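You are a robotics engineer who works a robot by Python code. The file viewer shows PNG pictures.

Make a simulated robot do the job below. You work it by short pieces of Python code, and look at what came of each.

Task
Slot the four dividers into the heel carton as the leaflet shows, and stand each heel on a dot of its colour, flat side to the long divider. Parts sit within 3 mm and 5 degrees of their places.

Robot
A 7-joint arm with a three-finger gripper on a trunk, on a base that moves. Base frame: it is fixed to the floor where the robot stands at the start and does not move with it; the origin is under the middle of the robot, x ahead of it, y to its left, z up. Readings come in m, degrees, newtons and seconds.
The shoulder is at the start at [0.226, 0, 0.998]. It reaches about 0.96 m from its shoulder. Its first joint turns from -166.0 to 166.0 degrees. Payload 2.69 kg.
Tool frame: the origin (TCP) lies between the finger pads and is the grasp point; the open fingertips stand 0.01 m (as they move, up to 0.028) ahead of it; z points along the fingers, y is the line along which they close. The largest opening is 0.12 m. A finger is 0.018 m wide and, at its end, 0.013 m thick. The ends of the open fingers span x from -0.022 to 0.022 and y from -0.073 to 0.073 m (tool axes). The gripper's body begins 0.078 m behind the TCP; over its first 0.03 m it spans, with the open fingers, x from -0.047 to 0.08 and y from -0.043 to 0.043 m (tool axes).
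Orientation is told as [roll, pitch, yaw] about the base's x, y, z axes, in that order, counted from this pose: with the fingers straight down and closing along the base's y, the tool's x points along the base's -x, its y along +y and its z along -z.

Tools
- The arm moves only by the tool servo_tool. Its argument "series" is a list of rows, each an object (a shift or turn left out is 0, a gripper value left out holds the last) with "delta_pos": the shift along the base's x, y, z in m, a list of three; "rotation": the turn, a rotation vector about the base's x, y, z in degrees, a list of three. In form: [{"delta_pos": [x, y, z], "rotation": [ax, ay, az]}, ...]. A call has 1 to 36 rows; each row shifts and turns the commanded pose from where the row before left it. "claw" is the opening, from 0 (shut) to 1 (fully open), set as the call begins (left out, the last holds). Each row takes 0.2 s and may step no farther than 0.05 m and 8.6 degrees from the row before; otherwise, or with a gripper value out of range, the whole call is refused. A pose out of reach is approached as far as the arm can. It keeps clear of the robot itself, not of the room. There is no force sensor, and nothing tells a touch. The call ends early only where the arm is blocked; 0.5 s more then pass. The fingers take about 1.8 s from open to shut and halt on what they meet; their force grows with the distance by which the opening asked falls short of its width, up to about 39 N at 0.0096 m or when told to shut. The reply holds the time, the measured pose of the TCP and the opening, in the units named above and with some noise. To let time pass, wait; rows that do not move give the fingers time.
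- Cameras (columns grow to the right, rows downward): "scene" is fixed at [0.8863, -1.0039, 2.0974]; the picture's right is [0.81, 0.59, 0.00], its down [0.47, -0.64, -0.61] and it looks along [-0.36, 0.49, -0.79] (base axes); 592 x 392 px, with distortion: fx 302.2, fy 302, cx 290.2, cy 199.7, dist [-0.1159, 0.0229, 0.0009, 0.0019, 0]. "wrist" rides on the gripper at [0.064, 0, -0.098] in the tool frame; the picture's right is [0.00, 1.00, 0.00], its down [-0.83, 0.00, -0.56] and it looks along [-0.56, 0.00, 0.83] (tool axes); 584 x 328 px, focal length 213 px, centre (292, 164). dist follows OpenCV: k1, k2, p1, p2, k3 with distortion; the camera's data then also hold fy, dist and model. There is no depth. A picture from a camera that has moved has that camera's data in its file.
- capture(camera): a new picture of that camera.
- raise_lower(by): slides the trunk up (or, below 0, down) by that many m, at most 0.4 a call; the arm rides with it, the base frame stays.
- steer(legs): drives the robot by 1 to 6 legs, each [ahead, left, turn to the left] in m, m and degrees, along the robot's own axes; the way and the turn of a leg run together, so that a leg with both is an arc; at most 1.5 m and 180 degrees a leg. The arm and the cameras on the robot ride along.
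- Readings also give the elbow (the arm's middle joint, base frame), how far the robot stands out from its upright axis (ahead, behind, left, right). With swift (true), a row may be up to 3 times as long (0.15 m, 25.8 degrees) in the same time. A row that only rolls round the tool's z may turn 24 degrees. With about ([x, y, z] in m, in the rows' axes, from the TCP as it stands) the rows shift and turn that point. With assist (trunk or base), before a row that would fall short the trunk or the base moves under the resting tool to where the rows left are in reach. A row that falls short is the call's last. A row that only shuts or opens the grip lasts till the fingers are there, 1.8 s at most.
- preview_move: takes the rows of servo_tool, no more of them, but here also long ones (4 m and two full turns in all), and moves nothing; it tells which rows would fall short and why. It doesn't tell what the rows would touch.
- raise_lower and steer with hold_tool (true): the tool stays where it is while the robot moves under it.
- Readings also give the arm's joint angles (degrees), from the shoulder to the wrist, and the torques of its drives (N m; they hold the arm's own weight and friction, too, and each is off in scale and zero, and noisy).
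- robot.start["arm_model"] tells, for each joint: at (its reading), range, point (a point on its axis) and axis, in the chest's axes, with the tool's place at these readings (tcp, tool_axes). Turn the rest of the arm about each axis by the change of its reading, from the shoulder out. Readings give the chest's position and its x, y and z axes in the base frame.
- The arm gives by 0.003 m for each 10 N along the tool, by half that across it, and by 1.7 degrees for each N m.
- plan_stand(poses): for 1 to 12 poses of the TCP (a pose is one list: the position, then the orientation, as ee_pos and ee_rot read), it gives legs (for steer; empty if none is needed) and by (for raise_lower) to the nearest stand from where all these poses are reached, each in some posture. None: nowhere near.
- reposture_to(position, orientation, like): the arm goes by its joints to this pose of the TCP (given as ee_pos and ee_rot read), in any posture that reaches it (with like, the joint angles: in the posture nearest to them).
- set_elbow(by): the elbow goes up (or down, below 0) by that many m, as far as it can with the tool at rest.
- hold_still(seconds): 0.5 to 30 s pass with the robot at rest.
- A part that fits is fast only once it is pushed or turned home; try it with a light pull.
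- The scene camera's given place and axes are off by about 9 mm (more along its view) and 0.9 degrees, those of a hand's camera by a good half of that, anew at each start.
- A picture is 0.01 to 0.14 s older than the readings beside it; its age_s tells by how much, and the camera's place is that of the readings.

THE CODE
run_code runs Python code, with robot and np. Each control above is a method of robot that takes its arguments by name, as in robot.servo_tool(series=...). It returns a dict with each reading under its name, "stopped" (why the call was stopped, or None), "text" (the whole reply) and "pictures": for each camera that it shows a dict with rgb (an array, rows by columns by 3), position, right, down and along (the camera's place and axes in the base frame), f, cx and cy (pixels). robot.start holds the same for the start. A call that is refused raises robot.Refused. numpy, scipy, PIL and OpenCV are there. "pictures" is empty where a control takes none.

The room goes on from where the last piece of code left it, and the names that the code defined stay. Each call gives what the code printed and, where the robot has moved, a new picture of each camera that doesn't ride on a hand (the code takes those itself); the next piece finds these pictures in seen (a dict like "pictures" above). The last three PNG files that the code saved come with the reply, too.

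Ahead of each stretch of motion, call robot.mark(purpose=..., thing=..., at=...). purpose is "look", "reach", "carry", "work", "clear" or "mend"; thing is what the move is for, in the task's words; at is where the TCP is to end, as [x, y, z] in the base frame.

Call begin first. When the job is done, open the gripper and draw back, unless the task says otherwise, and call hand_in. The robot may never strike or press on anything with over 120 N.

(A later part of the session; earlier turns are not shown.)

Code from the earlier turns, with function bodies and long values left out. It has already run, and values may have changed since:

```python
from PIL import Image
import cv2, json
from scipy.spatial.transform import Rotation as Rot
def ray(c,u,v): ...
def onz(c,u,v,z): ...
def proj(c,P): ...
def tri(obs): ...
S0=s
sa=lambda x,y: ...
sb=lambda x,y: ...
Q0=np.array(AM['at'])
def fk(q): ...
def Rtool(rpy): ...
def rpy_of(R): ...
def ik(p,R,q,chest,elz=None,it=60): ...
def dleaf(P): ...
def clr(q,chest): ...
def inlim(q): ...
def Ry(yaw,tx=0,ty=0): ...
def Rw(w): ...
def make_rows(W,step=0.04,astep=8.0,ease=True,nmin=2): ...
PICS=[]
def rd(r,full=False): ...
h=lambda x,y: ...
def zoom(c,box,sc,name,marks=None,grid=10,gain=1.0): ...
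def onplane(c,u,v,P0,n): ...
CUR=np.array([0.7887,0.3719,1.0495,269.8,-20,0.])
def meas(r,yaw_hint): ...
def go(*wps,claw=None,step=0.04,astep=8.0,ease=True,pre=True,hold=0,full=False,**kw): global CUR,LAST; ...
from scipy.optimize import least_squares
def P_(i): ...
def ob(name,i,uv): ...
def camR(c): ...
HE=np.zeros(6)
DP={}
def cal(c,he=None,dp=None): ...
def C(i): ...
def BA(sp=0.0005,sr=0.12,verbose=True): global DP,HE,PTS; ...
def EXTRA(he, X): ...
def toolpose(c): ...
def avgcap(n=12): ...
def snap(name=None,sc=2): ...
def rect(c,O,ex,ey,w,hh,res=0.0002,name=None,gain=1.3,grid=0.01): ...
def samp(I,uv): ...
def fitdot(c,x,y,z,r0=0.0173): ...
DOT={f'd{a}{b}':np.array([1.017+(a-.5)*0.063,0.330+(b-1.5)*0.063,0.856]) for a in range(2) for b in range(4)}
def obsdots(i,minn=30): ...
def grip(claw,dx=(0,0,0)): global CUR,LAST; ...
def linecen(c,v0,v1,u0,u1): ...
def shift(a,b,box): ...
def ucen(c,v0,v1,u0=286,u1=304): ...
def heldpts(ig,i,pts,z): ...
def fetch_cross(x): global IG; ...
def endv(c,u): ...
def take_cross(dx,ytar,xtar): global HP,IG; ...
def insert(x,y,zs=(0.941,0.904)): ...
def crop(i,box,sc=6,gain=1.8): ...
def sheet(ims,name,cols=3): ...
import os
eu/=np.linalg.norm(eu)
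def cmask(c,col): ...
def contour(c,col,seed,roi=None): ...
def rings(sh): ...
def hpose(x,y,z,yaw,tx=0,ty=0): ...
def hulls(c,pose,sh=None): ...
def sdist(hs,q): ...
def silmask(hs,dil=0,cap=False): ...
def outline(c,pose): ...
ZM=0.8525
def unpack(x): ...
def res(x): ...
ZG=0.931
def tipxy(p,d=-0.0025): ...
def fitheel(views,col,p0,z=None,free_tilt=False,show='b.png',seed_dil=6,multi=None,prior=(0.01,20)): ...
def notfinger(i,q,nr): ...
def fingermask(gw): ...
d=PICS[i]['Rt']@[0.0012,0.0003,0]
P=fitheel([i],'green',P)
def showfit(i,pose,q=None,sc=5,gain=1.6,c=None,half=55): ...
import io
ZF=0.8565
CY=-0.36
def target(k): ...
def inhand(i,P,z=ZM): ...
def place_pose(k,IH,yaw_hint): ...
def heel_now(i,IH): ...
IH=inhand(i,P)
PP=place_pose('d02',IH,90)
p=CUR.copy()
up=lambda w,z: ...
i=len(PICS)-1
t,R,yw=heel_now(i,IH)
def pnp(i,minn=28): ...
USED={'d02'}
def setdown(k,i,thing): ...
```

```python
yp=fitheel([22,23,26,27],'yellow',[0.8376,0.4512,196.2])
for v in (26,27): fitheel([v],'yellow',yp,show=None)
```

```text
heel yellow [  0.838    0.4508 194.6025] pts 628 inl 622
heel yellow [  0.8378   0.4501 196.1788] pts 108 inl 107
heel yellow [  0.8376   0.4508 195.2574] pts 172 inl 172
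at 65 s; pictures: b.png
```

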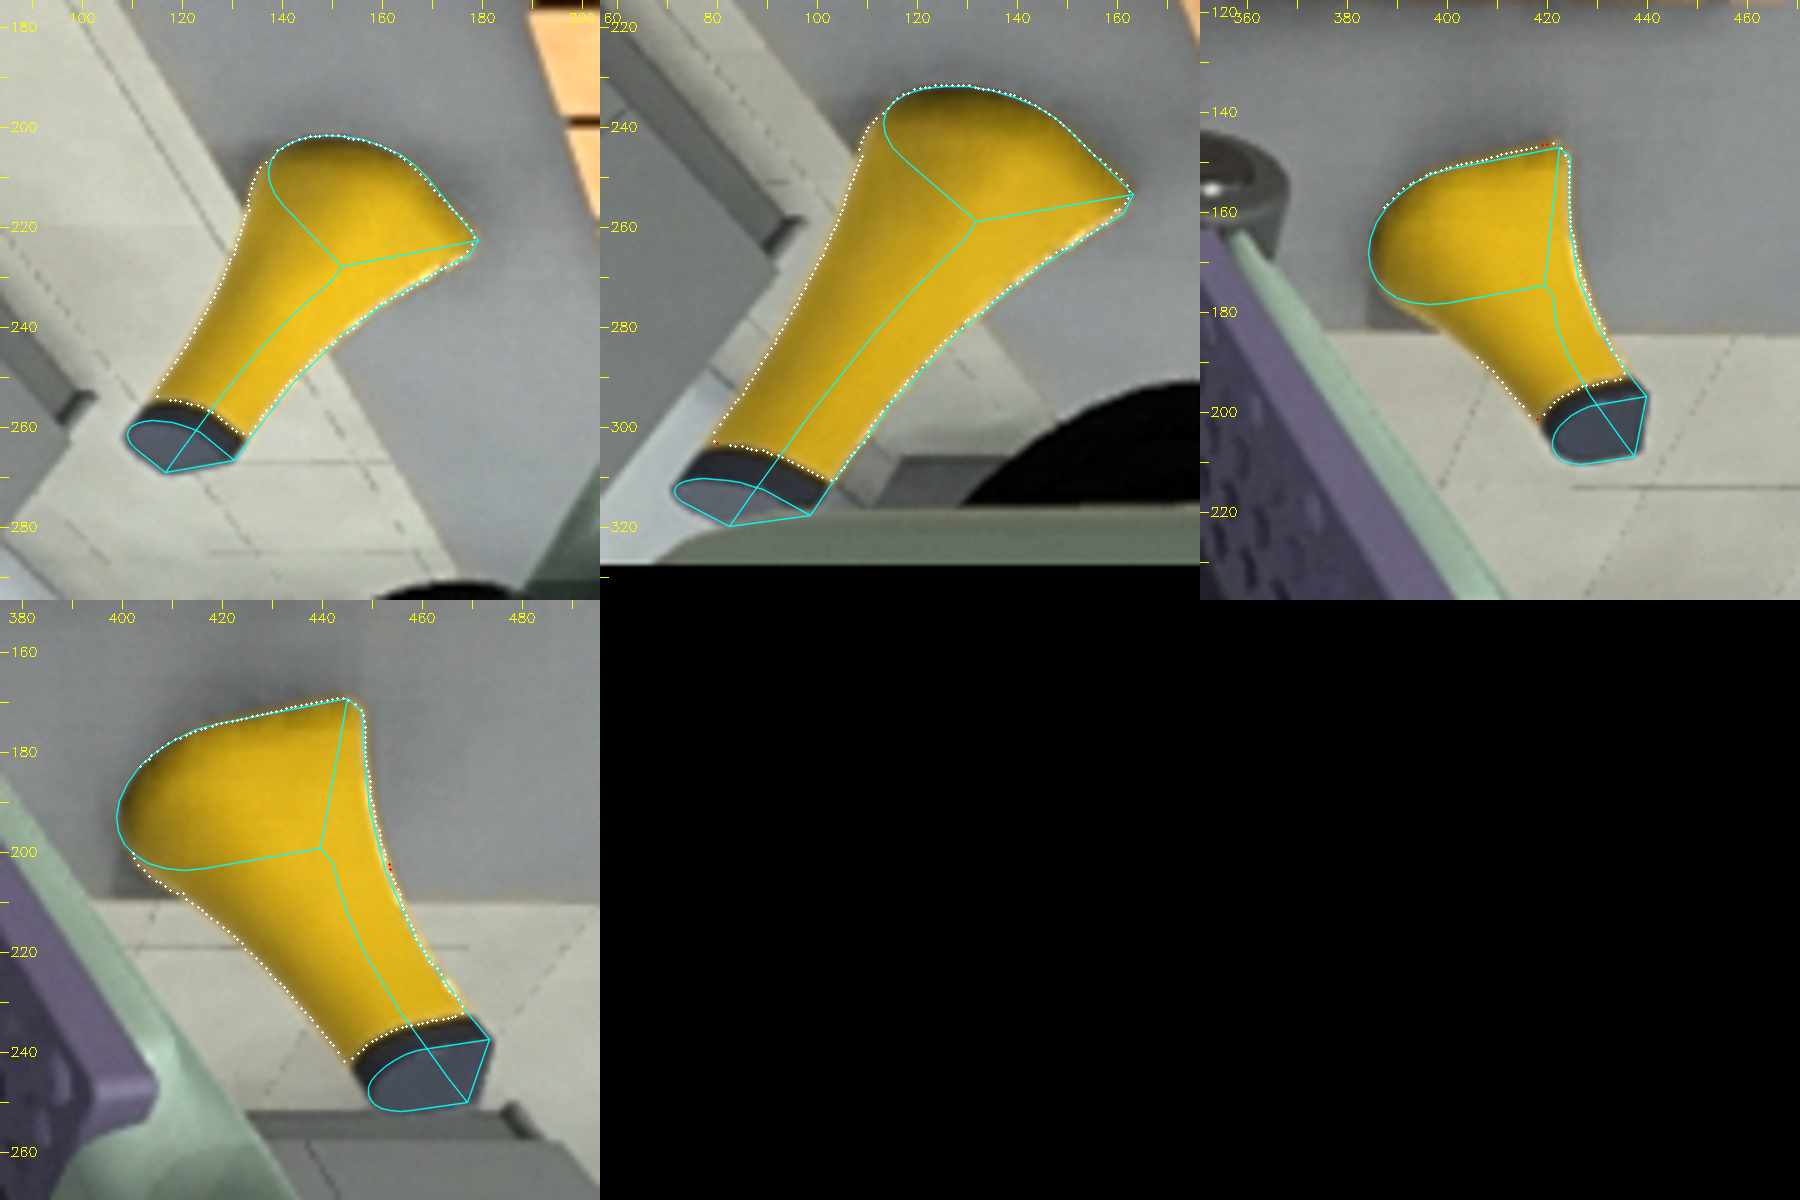

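```python
def release(thing):
    robot.mark(purpose='clear',thing=thing,at=[CUR[0],CUR[1],0.98])
    grip(0.32,(0,0,0.001))
def at_stem(col,p0):
    c=snap('a.png');i=len(PICS)-1
    P=fitheel([i],col,p0);rel=c['Rt'].T@(np.r_[tipxy(P),0.907]-c['r']['ee_pos'])
    da=(P[2]-(rpy_of(c['Rt'])[2]+90)+90)%180-90
    print('tip rel tool',rel,'turn off',round(da,1));return P,rel,da
yp=np.array([0.8378,0.4506,195.]);t=tipxy(yp);psi=105
release('green heel')
robot.mark(purpose='reach',thing='yellow heel',at=[t[0],t[1],ZG])
p=CUR.copy()
r=go(up(p,0.968),[p[0]-0.02,p[1]+0.012,0.988,92],[t[0]+0.018,t[1]-0.01,0.985,psi-2],[t[0],t[1],0.962,psi],[t[0],t[1],ZG,psi],step=0.028)
P,rel,da=at_stem('yellow',yp)
```

```text
{'stopped': None, 't': 65.7, 'ee_pos': [0.9859, 0.3613, 0.9357], 'ee_rot': [-0.1, 0.1, 90.2], 'gripper_width': 0.0384, 'joint angles': [-65.5, 102.6, 77.5, 87.1, 77.7, 102.5, 65.5], 'elbow': [0.6505, 0.4749, 1.0825]}
{'stopped': None, 't': 68.3, 'ee_pos': [0.841, 0.4512, 0.9298], 'ee_rot': [-0.3, 0.0, 105.1], 'gripper_width': 0.0384, 'joint angles': [-92.8, 103.8, 75.1, 106.1, 72.5, 99.8, 58.2], 'elbow': [0.492, 0.5214, 1.0913]}
rows 11 err mm/deg [ 0.8 -0.  -1.2  0.1  0.1 -0.3]
pic 28 tcp [0.8417 0.4516 0.9299] [ -0.32  -0.   105.24]
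heel yellow [  0.8381   0.451  196.829 ] pts 173 inl 131
tip rel tool [-0.0004  0.0013  0.0228] turn off 1.6
at 68 s; pictures: scene, a.png, b.png
```

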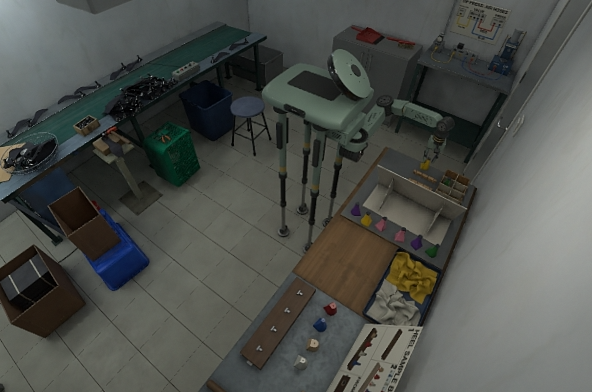

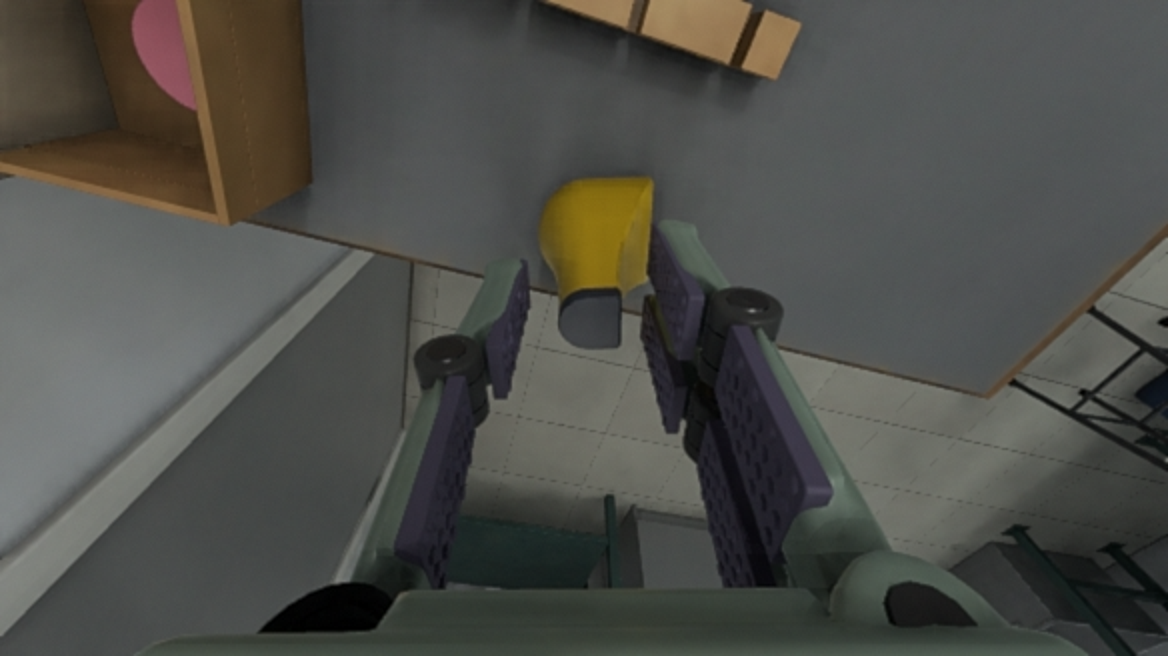

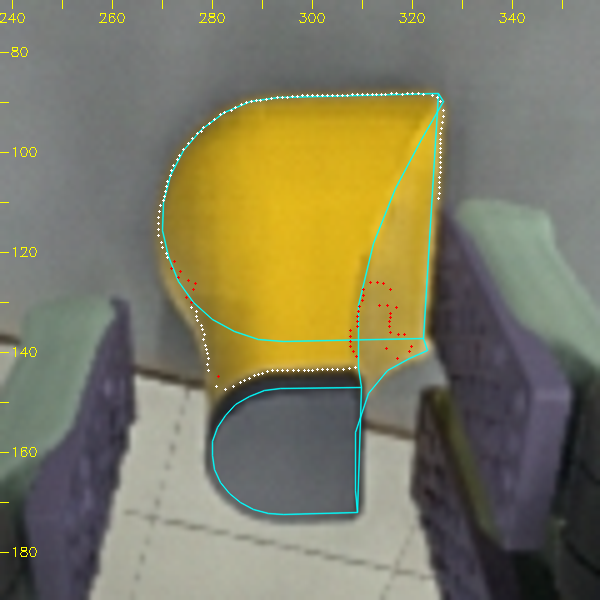

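```python
def close_on(col,P,rel,da):
    global IH,CUR,LAST
    d=PICS[-1]['Rt']@[rel[0]*0.7,rel[1]*0.8,0]
    r=robot.servo_tool(series=[{'delta_pos':[d[0],d[1],0],'rotation':[0,0,float(da*0.8)]}],claw=0.0);LAST=r;CUR[:2]+=d[:2];CUR[3]+=da*0.8;rd(r)
    c=snap();i=len(PICS)-1;P=fitheel([i],col,P,show='c.png');IH=inhand(i,P)
    print('in hand',IH[0],np.degrees(np.arctan2(IH[1][1,0],IH[1][0,0])).round(1),'gw',r['gripper_width']);return P
def hover_check(k):
    c=snap('a.png');i=len(PICS)-1;pnp(i)
    t,R,yw=heel_now(i,IH);print(t,yw,target(k))
    Image.fromarray(showfit(i,(t,R),sc=6,half=70,gain=1.7)).save('b.png');return i
P=close_on('yellow',P,rel,da)
PP=place_pose('d11',IH,90);print(PP);USED.add('d11')
robot.mark(purpose='carry',thing='yellow heel',at=PP[:3].tolist())
p=CUR.copy();dv=(PP-p)[:2];dv/=np.linalg.norm(dv)
r=go(up(p,0.965),[*(p[:2]+0.04*dv),1.02,p[3]-3],[*(PP[:2]-0.08*dv),1.032,PP[3]+3],[*(PP[:2]-0.012*dv),1.024,PP[3]],up(PP,PP[2]+0.05),step=0.035)
i=hover_check('d11')
```

```text
{'stopped': None, 't': 69.1, 'ee_pos': [0.84, 0.4509, 0.9296], 'ee_rot': [-0.2, 0.0, 106.5], 'gripper_width': 0.0221, 'joint angles': [-92.9, 104.0, 75.1, 106.3, 72.3, 99.7, 56.8], 'elbow': [0.491, 0.5188, 1.0928]}
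pic 29 tcp [0.8403 0.4511 0.9304] [ -0.23  -0.01 106.56]
heel yellow [  0.8374   0.4511 196.7891] pts 136 inl 117
in hand [-0.0008  0.0032  0.0779] 89.8 gw 0.0221
[ 1.0547  0.2968  0.9344 89.4134  0.009  -0.2254]
{'stopped': None, 't': 72.0, 'ee_pos': [1.0553, 0.2983, 0.9848], 'ee_rot': [-0.2, 0.0, 89.4], 'gripper_width': 0.0221, 'joint angles': [-49.1, 109.9, 82.3, 68.8, 73.9, 103.6, 67.4], 'elbow': [0.7195, 0.4046, 1.1242]}
rows 12 err mm/deg [ 0.6  1.5  0.4 -0.  -0.   0. ]
pic 30 tcp [1.0554 0.2982 0.9852] [-0.25 -0.02 89.54]
pnp 30 3 [ 0.2 -0.4 -0.4] [-0.03 -0.04  0.11] rms px 0.12
[1.0529 0.2987 0.9069] 179.88023914072997 [  1.0519   0.2977 179.64  ]
at 72 s; pictures: scene, c.png, a.png, b.png
```

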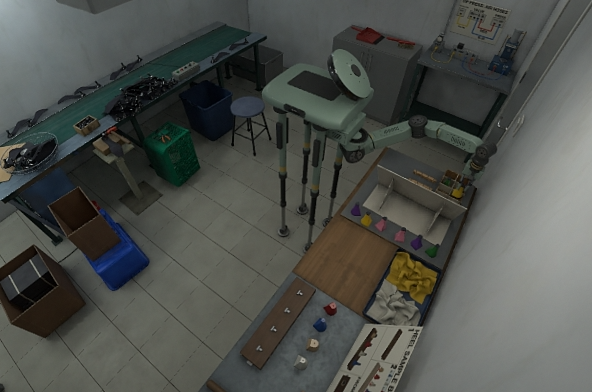

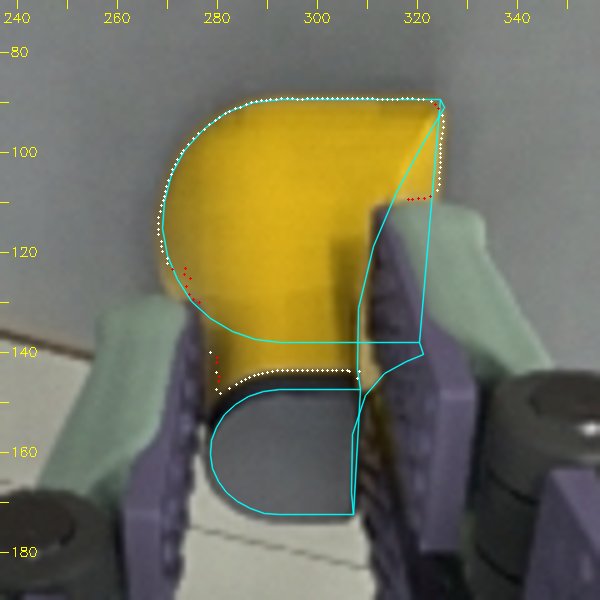

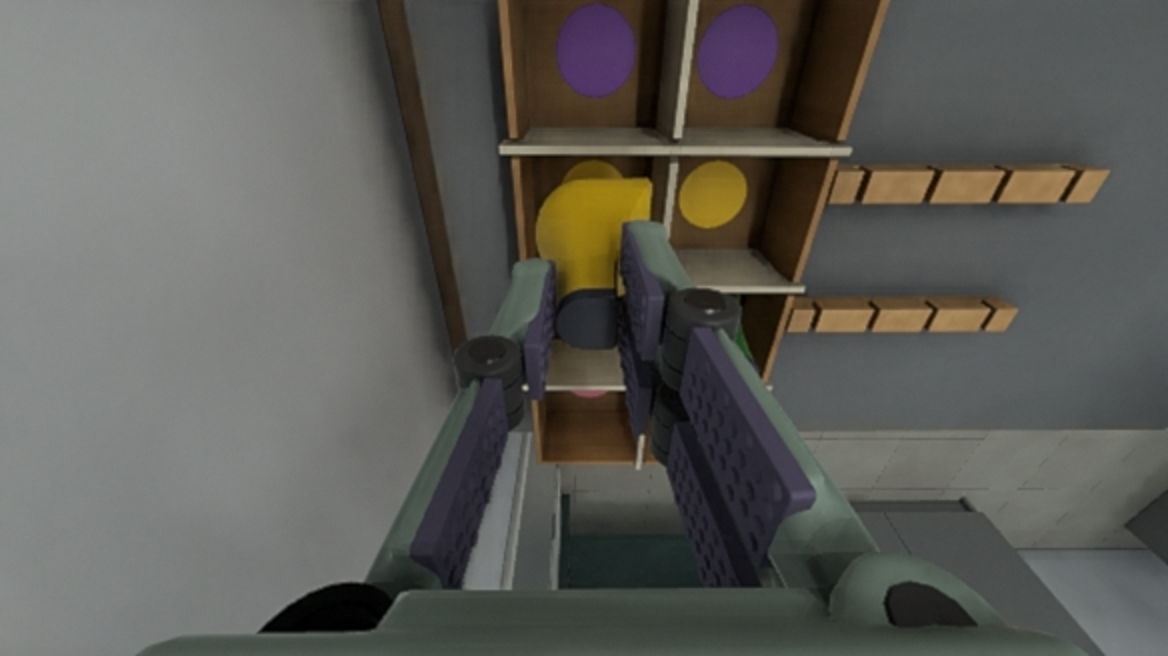

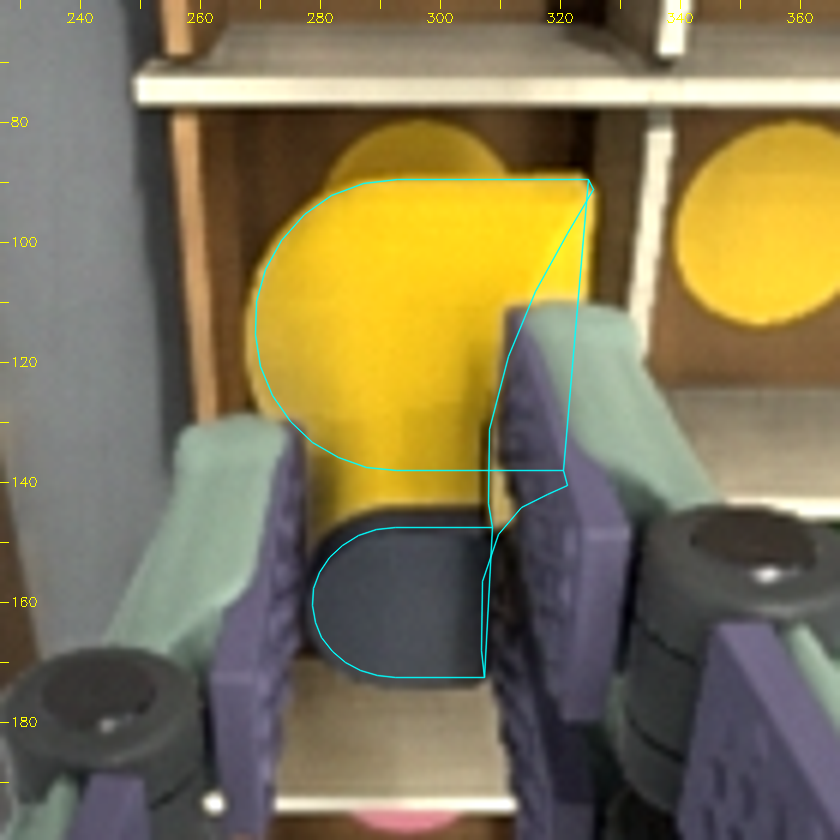

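```python
def setdown(k,i,thing,gain=0.65):
    t,R,yw=heel_now(i,IH);T=target(k)
    d=(T[:2]-t[:2])*gain;dy=(T[2]-yw+180)%360-180;dz=ZF-t[2]
    print('corr',d*1e3,dy,dz)
    w=CUR.copy();w[:2]+=d;w[3]+=dy
    robot.mark(purpose='carry',thing=thing,at=[w[0],w[1],w[2]+dz])
    go(up(w,w[2]+dz*0.45),up(w,w[2]+dz-0.0012),step=0.012)
    c=snap('a.png');j=len(PICS)-1;pnp(j);t,R,yw=heel_now(j,IH);print('heel at',t,round(yw,2),'err mm',((t[:2]-T[:2])*1e3).round(1),'tilt',np.degrees(R[:2,2]).round(2))
    Image.fromarray(showfit(j,(t,R),sc=6,half=70,gain=1.7)).save('b.png')
setdown('d11',i,'yellow heel')
```

```text
corr [-0.6534 -0.6389] -0.2402391407299831 -0.05039160995044312
{'stopped': None, 't': 73.5, 'ee_pos': [1.055, 0.2964, 0.9345], 'ee_rot': [-0.4, 0.0, 89.4], 'gripper_width': 0.0221, 'joint angles': [-50.8, 106.1, 84.3, 74.1, 76.1, 99.4, 65.3], 'elbow': [0.7205, 0.4185, 1.0998]}
rows 6 err mm/deg [ 1.   0.2  1.7  0.2 -0.  -0.2]
pic 31 tcp [1.0549 0.2969 0.9349] [-0.39  0.02 89.57]
pnp 31 3 [ 0.2 -0.5 -0.5] [-0.02 -0.03  0.12] rms px 0.1
heel at [1.0525 0.2971 0.8565] 179.92 err mm [ 0.7 -0.6] tilt [-0.2   0.05]
at 73 s; pictures: scene, a.png, b.png
```

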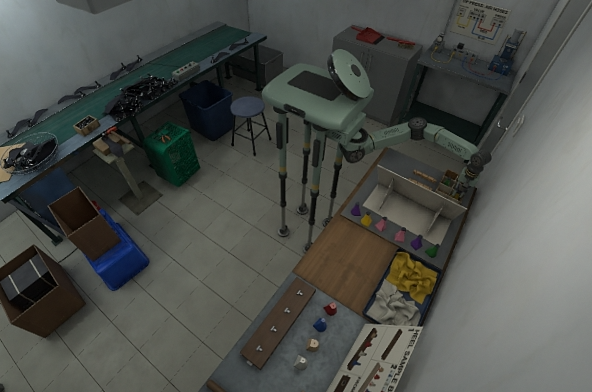

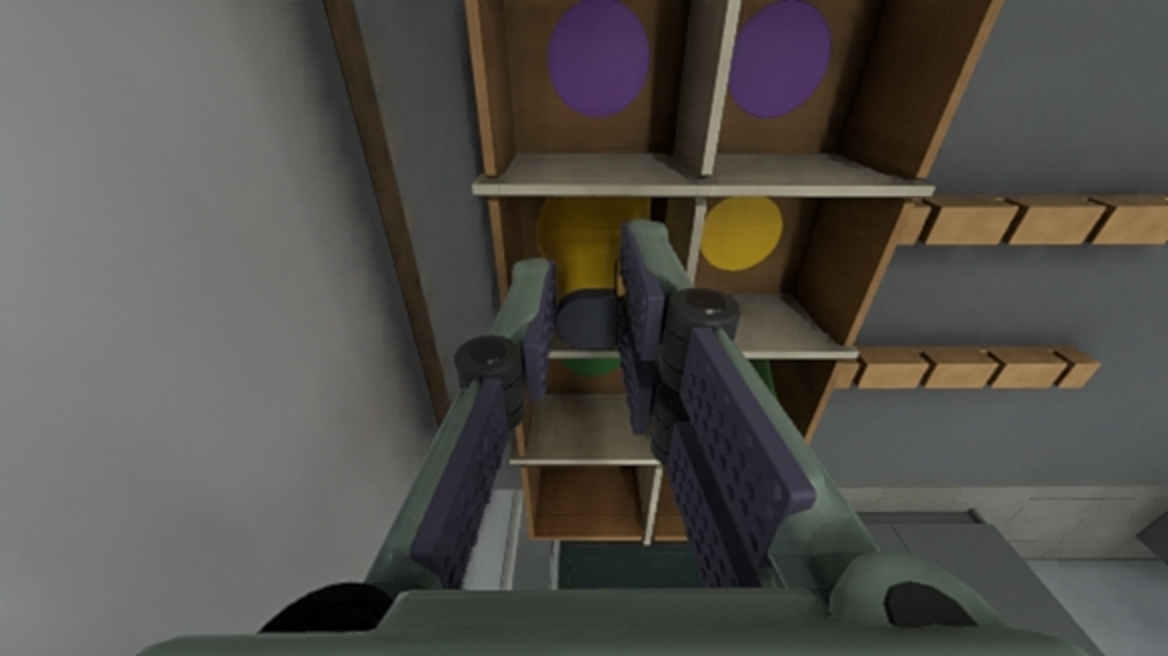

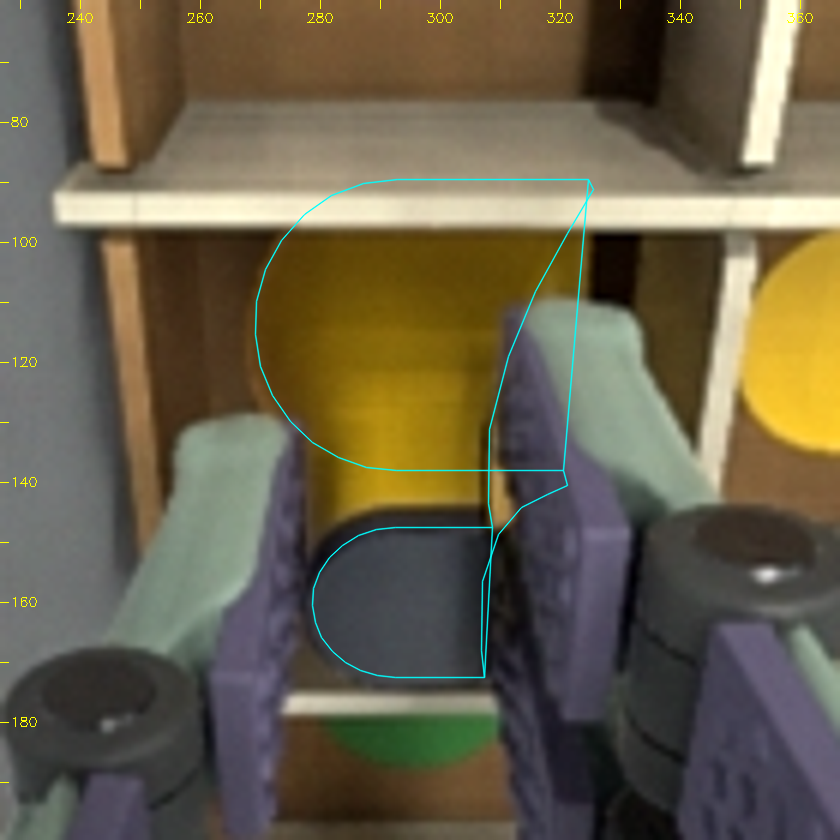

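```python
S1=robot.capture(camera='scene')['pictures']['scene']
nl=np.array([0,eu[2],-eu[1]])
TE=[onplane(C(0),*h(1160,622),PTS['leaf3'],nl),onplane(C(0),*h(1040,622),PTS['leaf3'],nl)];print('top edge',TE)
print('side edge',onplane(C(0),*h(811,580),PTS['leaf3'],nl))
ytop,ztop=TE[0][1],TE[0][2]
KP=[(PTS['d03'],sa(897,355)),(PTS['d13'],sa(972,392)),(PTS['d02'],sa(873,403)),(PTS['d12'],sa(950,438)),(PTS['foot'],sa(300,525)),(PTS['mat'],sa(145,592)),
    (PTS['ptip'],sa(262,513)),(PTS['ytip'],sa(340,580)),(np.r_[tipxy(yp),0.924],sa(762,200)),(np.array([0.6665,ytop,ztop]),sa(405,247)),(np.array([1.0865,ytop,ztop]),sa(1028,552))]
def scal(c,x):
    R=Rot.from_rotvec(x[3:]).as_matrix()@camR(c);d=dict(c);d.update(position=c['position']+x[:3],right=R[:,0],down=R[:,1],along=R[:,2]);return d
s_=least_squares(lambda x:np.r_[np.concatenate([(proj(scal(S0,x),P)[0]-uv)/0.4 for P,uv in KP]),x[:3]/0.008,x[3:]/0.012],np.zeros(6),x_scale=1e-3,loss='soft_l1')
SX=s_.x;print(SX,(s_.fun[:-6]*0.4).round(1))
SC=scal(S0,SX);SC['rgb']=((S0['rgb'].astype(float)+S1['rgb'])/2).astype(np.uint8)
tips={'purple1':(262,513),'yellow1':(340,580),'pink1':(453,620),'pink2':(586,692),'purple2':(701,747),'green1':(822,812)}
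TP={k:onz(SC,*sa(*v),0.924) for k,v in tips.items()};print(TP)
for n,p in [('gusset1 foot',(413,560)),('gusset2 foot',(748,722)),('foot r',(835,810)),('bin corner',(545,830)),('bin corner',(858,985))]:print(n,onz(SC,*sa(*p),0.856))
for n,p in [('g1 top',(513,342)),('g2 top',(860,540))]:print(n,[onz(SC,*sa(*p),z) for z in (0.98,1.02)])
zoom(SC,(345,195,405,245),20,'a.png',gain=2,grid=0);zoom(SC,(388,215,448,265),20,'b.png',gain=2,grid=0)
```

```text
top edge [array([0.8565, 0.0206, 1.1158]), array([0.7901, 0.0207, 1.1156])]
side edge [0.6656 0.0319 1.0966]
[ 0.0063 -0.0008  0.0051  0.0087 -0.0055 -0.0085] [-0.1 -0.1 -0.1 -0.2 -0.  -0.1 -0.1  0.3 -0.2  0.4 -0.4 -0.5  0.5  0.  -0.4  0.2  0.5 -0.   0.2  0.2  0.2 -0.2]
{'purple1': array([ 0.6513, -0.0806,  0.924 ]), 'yellow1': array([ 0.7226, -0.1004,  0.924 ]), 'pink1': array([ 0.8013, -0.0849,  0.924 ]), 'pink2': array([ 0.9002, -0.0857,  0.924 ]), 'purple2': array([ 0.9812, -0.0808,  0.924 ]), 'green1': array([ 1.0666, -0.0809,  0.924 ])}
gusset1 foot [ 0.7489 -0.0001  0.856 ]
gusset2 foot [1.0071 0.0121 0.856 ]
foot r [ 1.0838 -0.0206  0.856 ]
bin corner [ 0.9211 -0.153   0.856 ]
bin corner [ 1.1413 -0.1394  0.856 ]
g1 top [array([0.7392, 0.1217, 0.98  ]), array([0.7446, 0.0816, 1.02  ])]
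g2 top [array([1.0099, 0.098 , 0.98  ]), array([1.0057, 0.0588, 1.02  ])]
at 73 s; pictures: a.png, b.png
```

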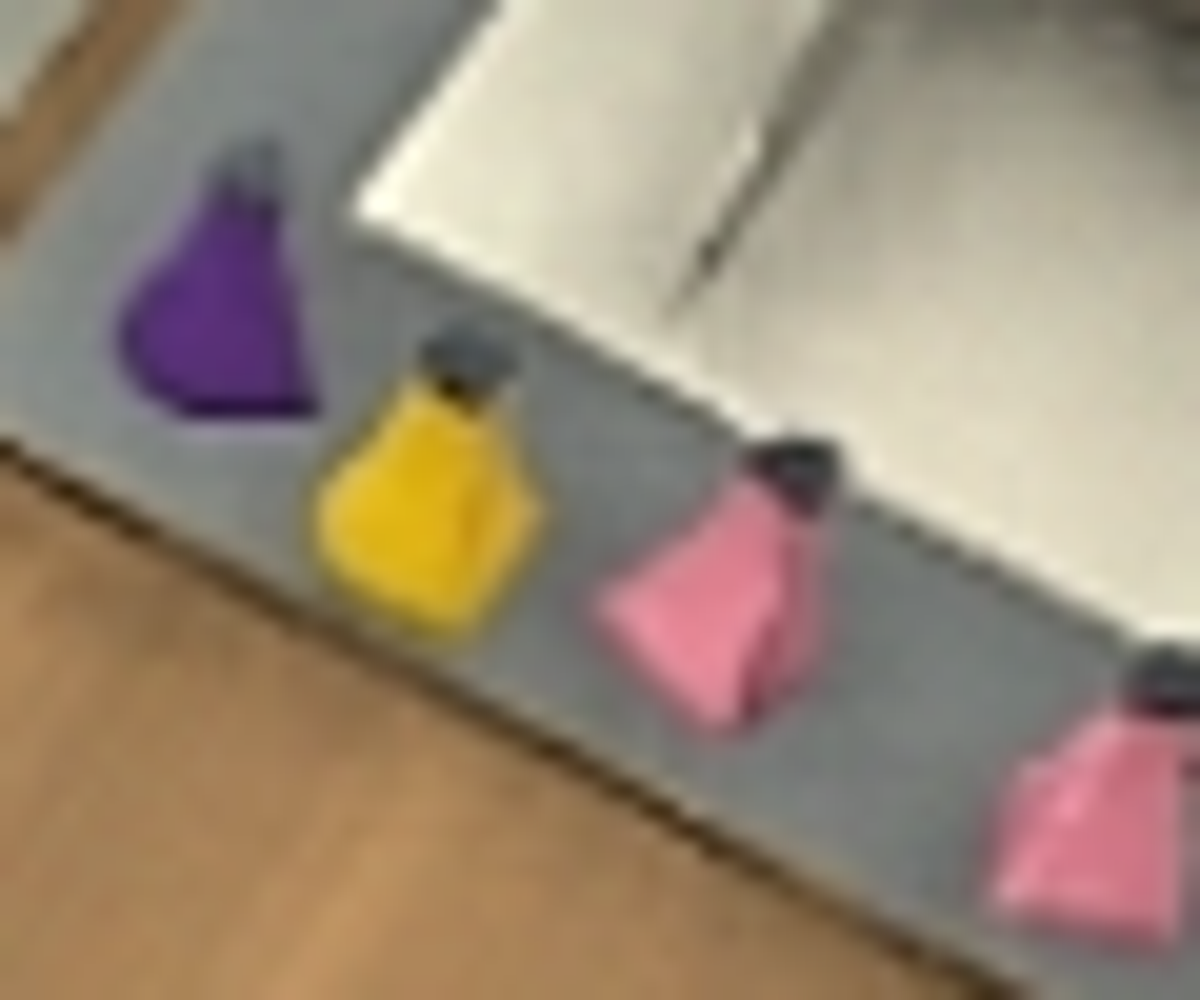

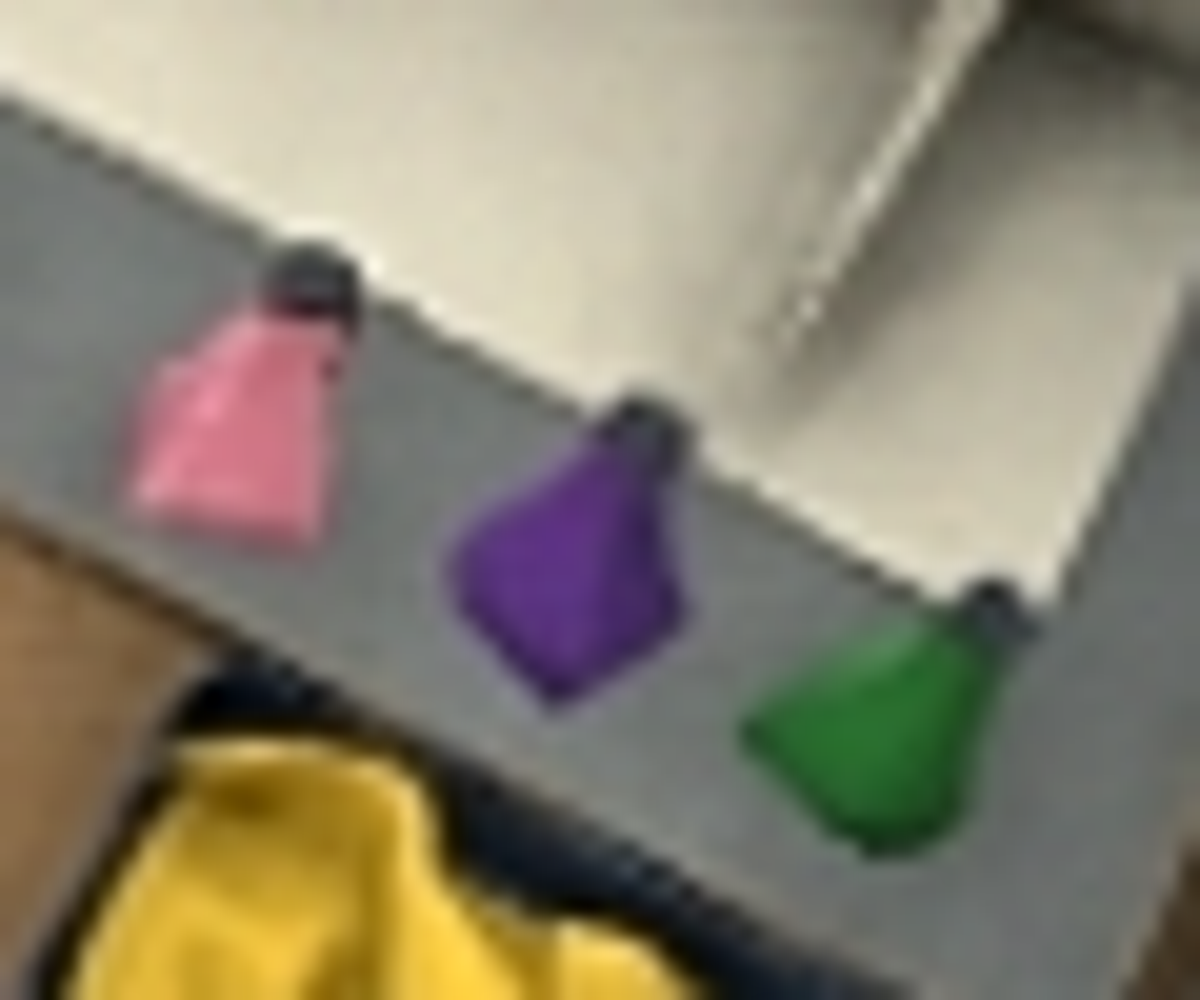

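```python
def scenefit(name,col,show=True):
    t0=TP[name];c=SC
    u,v=proj(c,[t0[0],t0[1],0.88])[0];x0,y0=int(u)-11,int(v)-12;Wd,Hh=23,25
    I=c['rgb'][y0:y0+Hh,x0:x0+Wd].astype(float);ch=I-I.mean(2,keepdims=True)
    ref=ch[12,10];ref/=np.linalg.norm(ref);sc=(ch@ref)/(I.mean(2)+25);m=np.clip(sc/np.percentile(sc[9:16,7:14],55),0,1)
    bad=(np.linalg.norm(ch-(ch@ref)[...,None]*ref,axis=2)>13)&(m<0.5)
    def rend(p):
        hs=hulls(c,hpose(p[0]*1e-3,p[1]*1e-3,ZM,p[2]));gx,gy=np.meshgrid(np.arange(Wd)+x0,np.arange(Hh)+y0)
        d=sdist(hs,np.c_[gx.ravel(),gy.ravel()]).reshape(Hh,Wd);return 1/(1+np.exp(np.clip((d-p[3])/0.4,-30,30)))
    out=[]
    for a in range(0,360,30):
        p0=np.r_[(t0[:2]+0.0028*np.array([np.cos(np.radians(a)),np.sin(np.radians(a))]))*1e3,a,0]
        s_=least_squares(lambda p:np.r_[(rend(p)-m)[~bad],p[3]*2],p0,loss='soft_l1',f_scale=0.2,max_nfev=15);out.append((round(s_.cost,3),s_.x))
    out.sort(key=lambda a:a[0]);seen_=[]
    for cst,p in out:
        if all(abs((p[2]-q+180)%360-180)>10 for q in seen_): seen_.append(p[2]);print(name,cst,p.round(1))
        if len(seen_)>1:break
    p=out[0][1];return np.array([p[0]*1e-3,p[1]*1e-3,p[2]%360])
HP_={n:scenefit(n,n[:-1]) for n in TP}
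sheet([showfit(None,hpose(p[0],p[1],ZM,p[2]),sc=16,c=SC,half=14,gain=2) for n,p in HP_.items()],'a.png')
print(fitheel([0,'w'],'purple',HP_['purple1'],show='b.png'));print(fitheel([0,'w'],'yellow',HP_['yellow1'],show='c.png'))
```

```text
purple1 0.644 [655.3 -82.7  34.2  -0.1]
purple1 0.847 [655.1 -81.2 304.9  -0.1]
yellow1 5.203 [ 725.2 -106.4   -4.2    0.2]
yellow1 5.435 [ 726.5 -108.    92.2    0.3]
pink1 6.99 [801.1 -85.6 245.3   0.1]
pink1 7.318 [800.4 -86.6 162.6   0.2]
pink2 4.817 [903.2 -89.4 286.8   0.1]
pink2 5.333 [902.8 -91.3  19.6   0.2]
purple2 0.79 [983.7 -81.6 -19.7  -0.2]
purple2 1.182 [983.9 -82.3  66.3  -0. ]
green1 1.23 [1065.3  -79.6  153.7   -0.2]
green1 1.582 [1065.2  -77.6  249.9   -0.2]
heel purple [ 0.6541 -0.0782 33.5977] pts 153 inl 119
[ 0.6541 -0.0782 33.5977]
heel yellow [  0.7243  -0.1019 365.3403] pts 134 inl 116
[  0.7243  -0.1019 365.3403]
at 73 s; pictures: a.png, b.png, c.png
```

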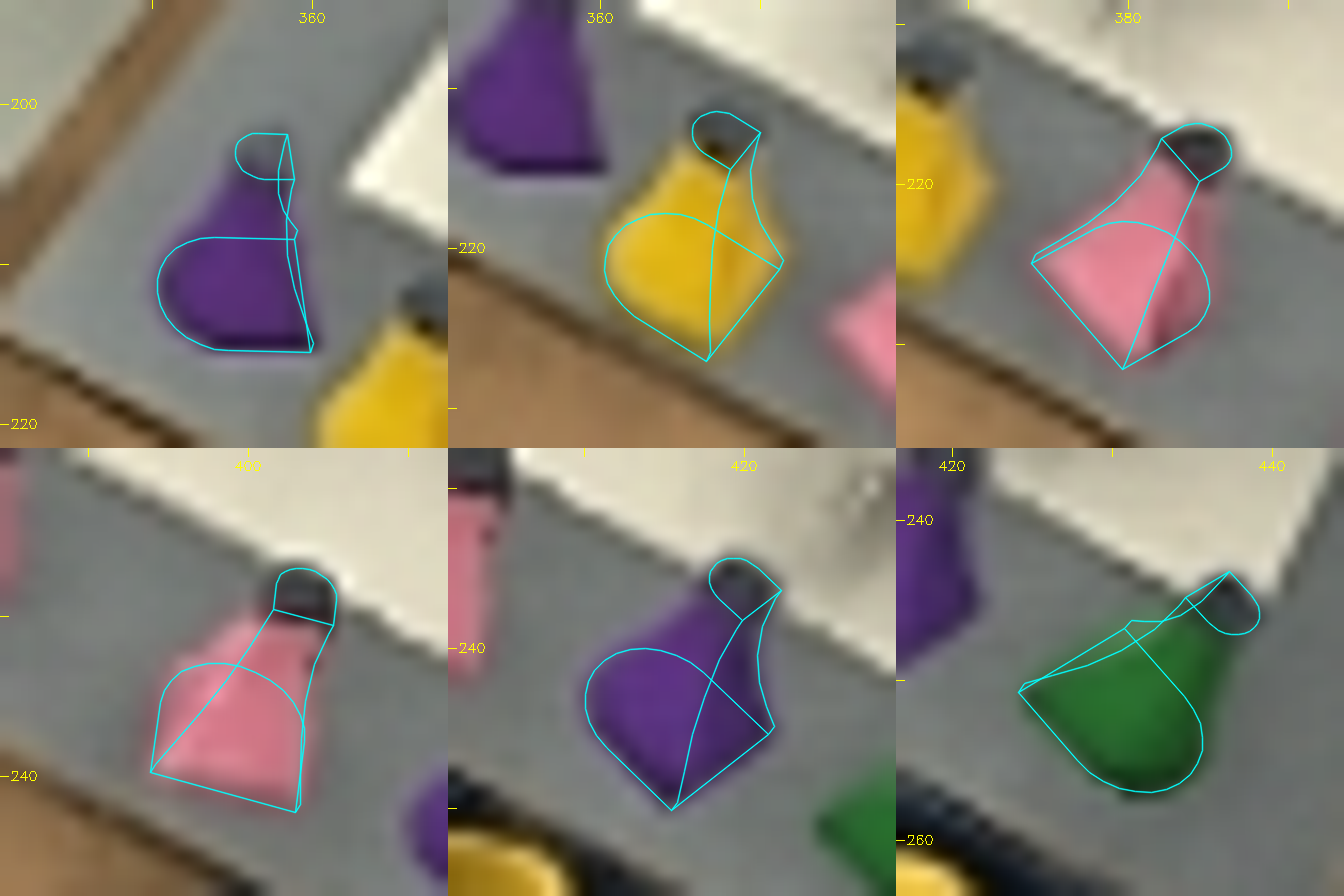

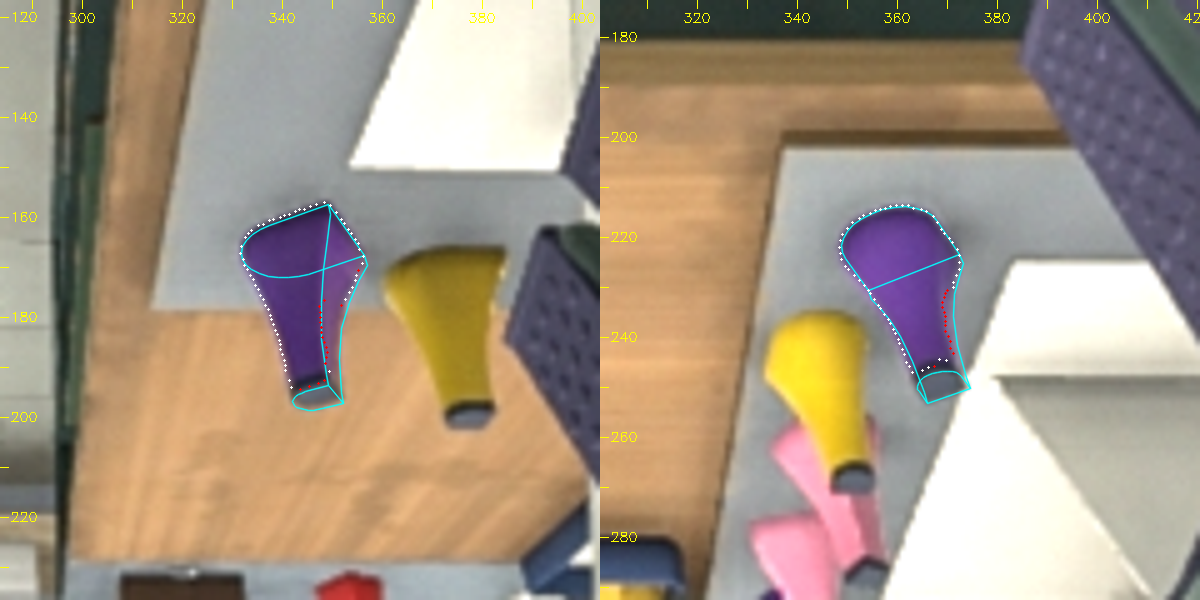

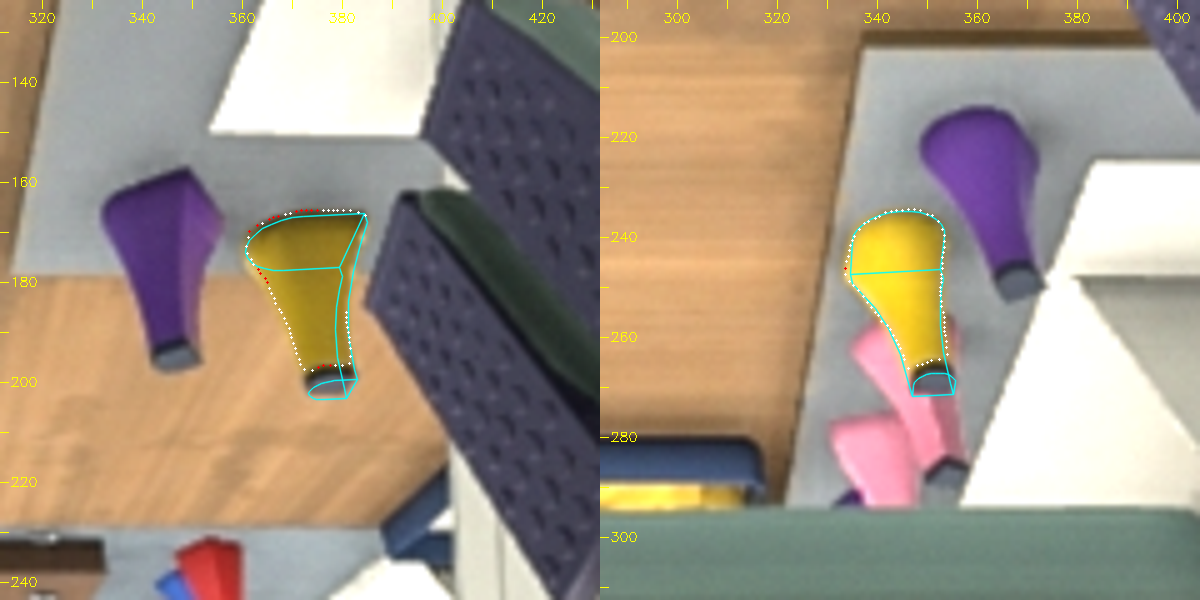

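```python
HP_['purple1']=np.array([0.6541,-0.079,33.8]);HP_['yellow1']=np.array([0.7243,-0.102,3.])
def armpic(S,q,chest,box,sc=9):
    c=scal(S,SX);t,R,pts,ax=fk(q);pts=pts+chest
    mk=[proj(c,[pts[1],pts[3],pts[4],pts[5],t+chest])]
    d=pts[5]-pts[4];d/=np.linalg.norm(d);mid=(pts[4]+pts[5])/2;vw=mid-c['position'];n=np.cross(d,vw);n/=np.linalg.norm(n)
    for rr in (0.04,-0.04): mk.append(proj(c,[pts[4]+rr*n,pts[5]+rr*n]))
    print('n',n,'j6 axis',ax[5],'j4 axis',ax[3])
    b=io.BytesIO();b.name='x.png';zoom(c,box,sc,b,marks=mk,gain=1.7,grid=0);b.seek(0);return np.array(Image.open(b))
A1=armpic(S0,Q0,np.array([0.1266,0,0.998]),(260,110,390,200))
A2=armpic(S1,LAST['joint angles'],np.array(LAST['chest position']),(370,110,500,200))
Image.fromarray(np.vstack([A1,A2])).save('a.png')
```

```text
n [ 0.2727 -0.5888 -0.7609] j6 axis [ 0.7644 -0.6448 -0.0003] j4 axis [ 0.4081 -0.6475 -0.6435]
n [0.1158 0.5693 0.814 ] j6 axis [0.427  0.9042 0.0037] j4 axis [ 0.2514  0.151  -0.956 ]
at 73 s; pictures: a.png
```

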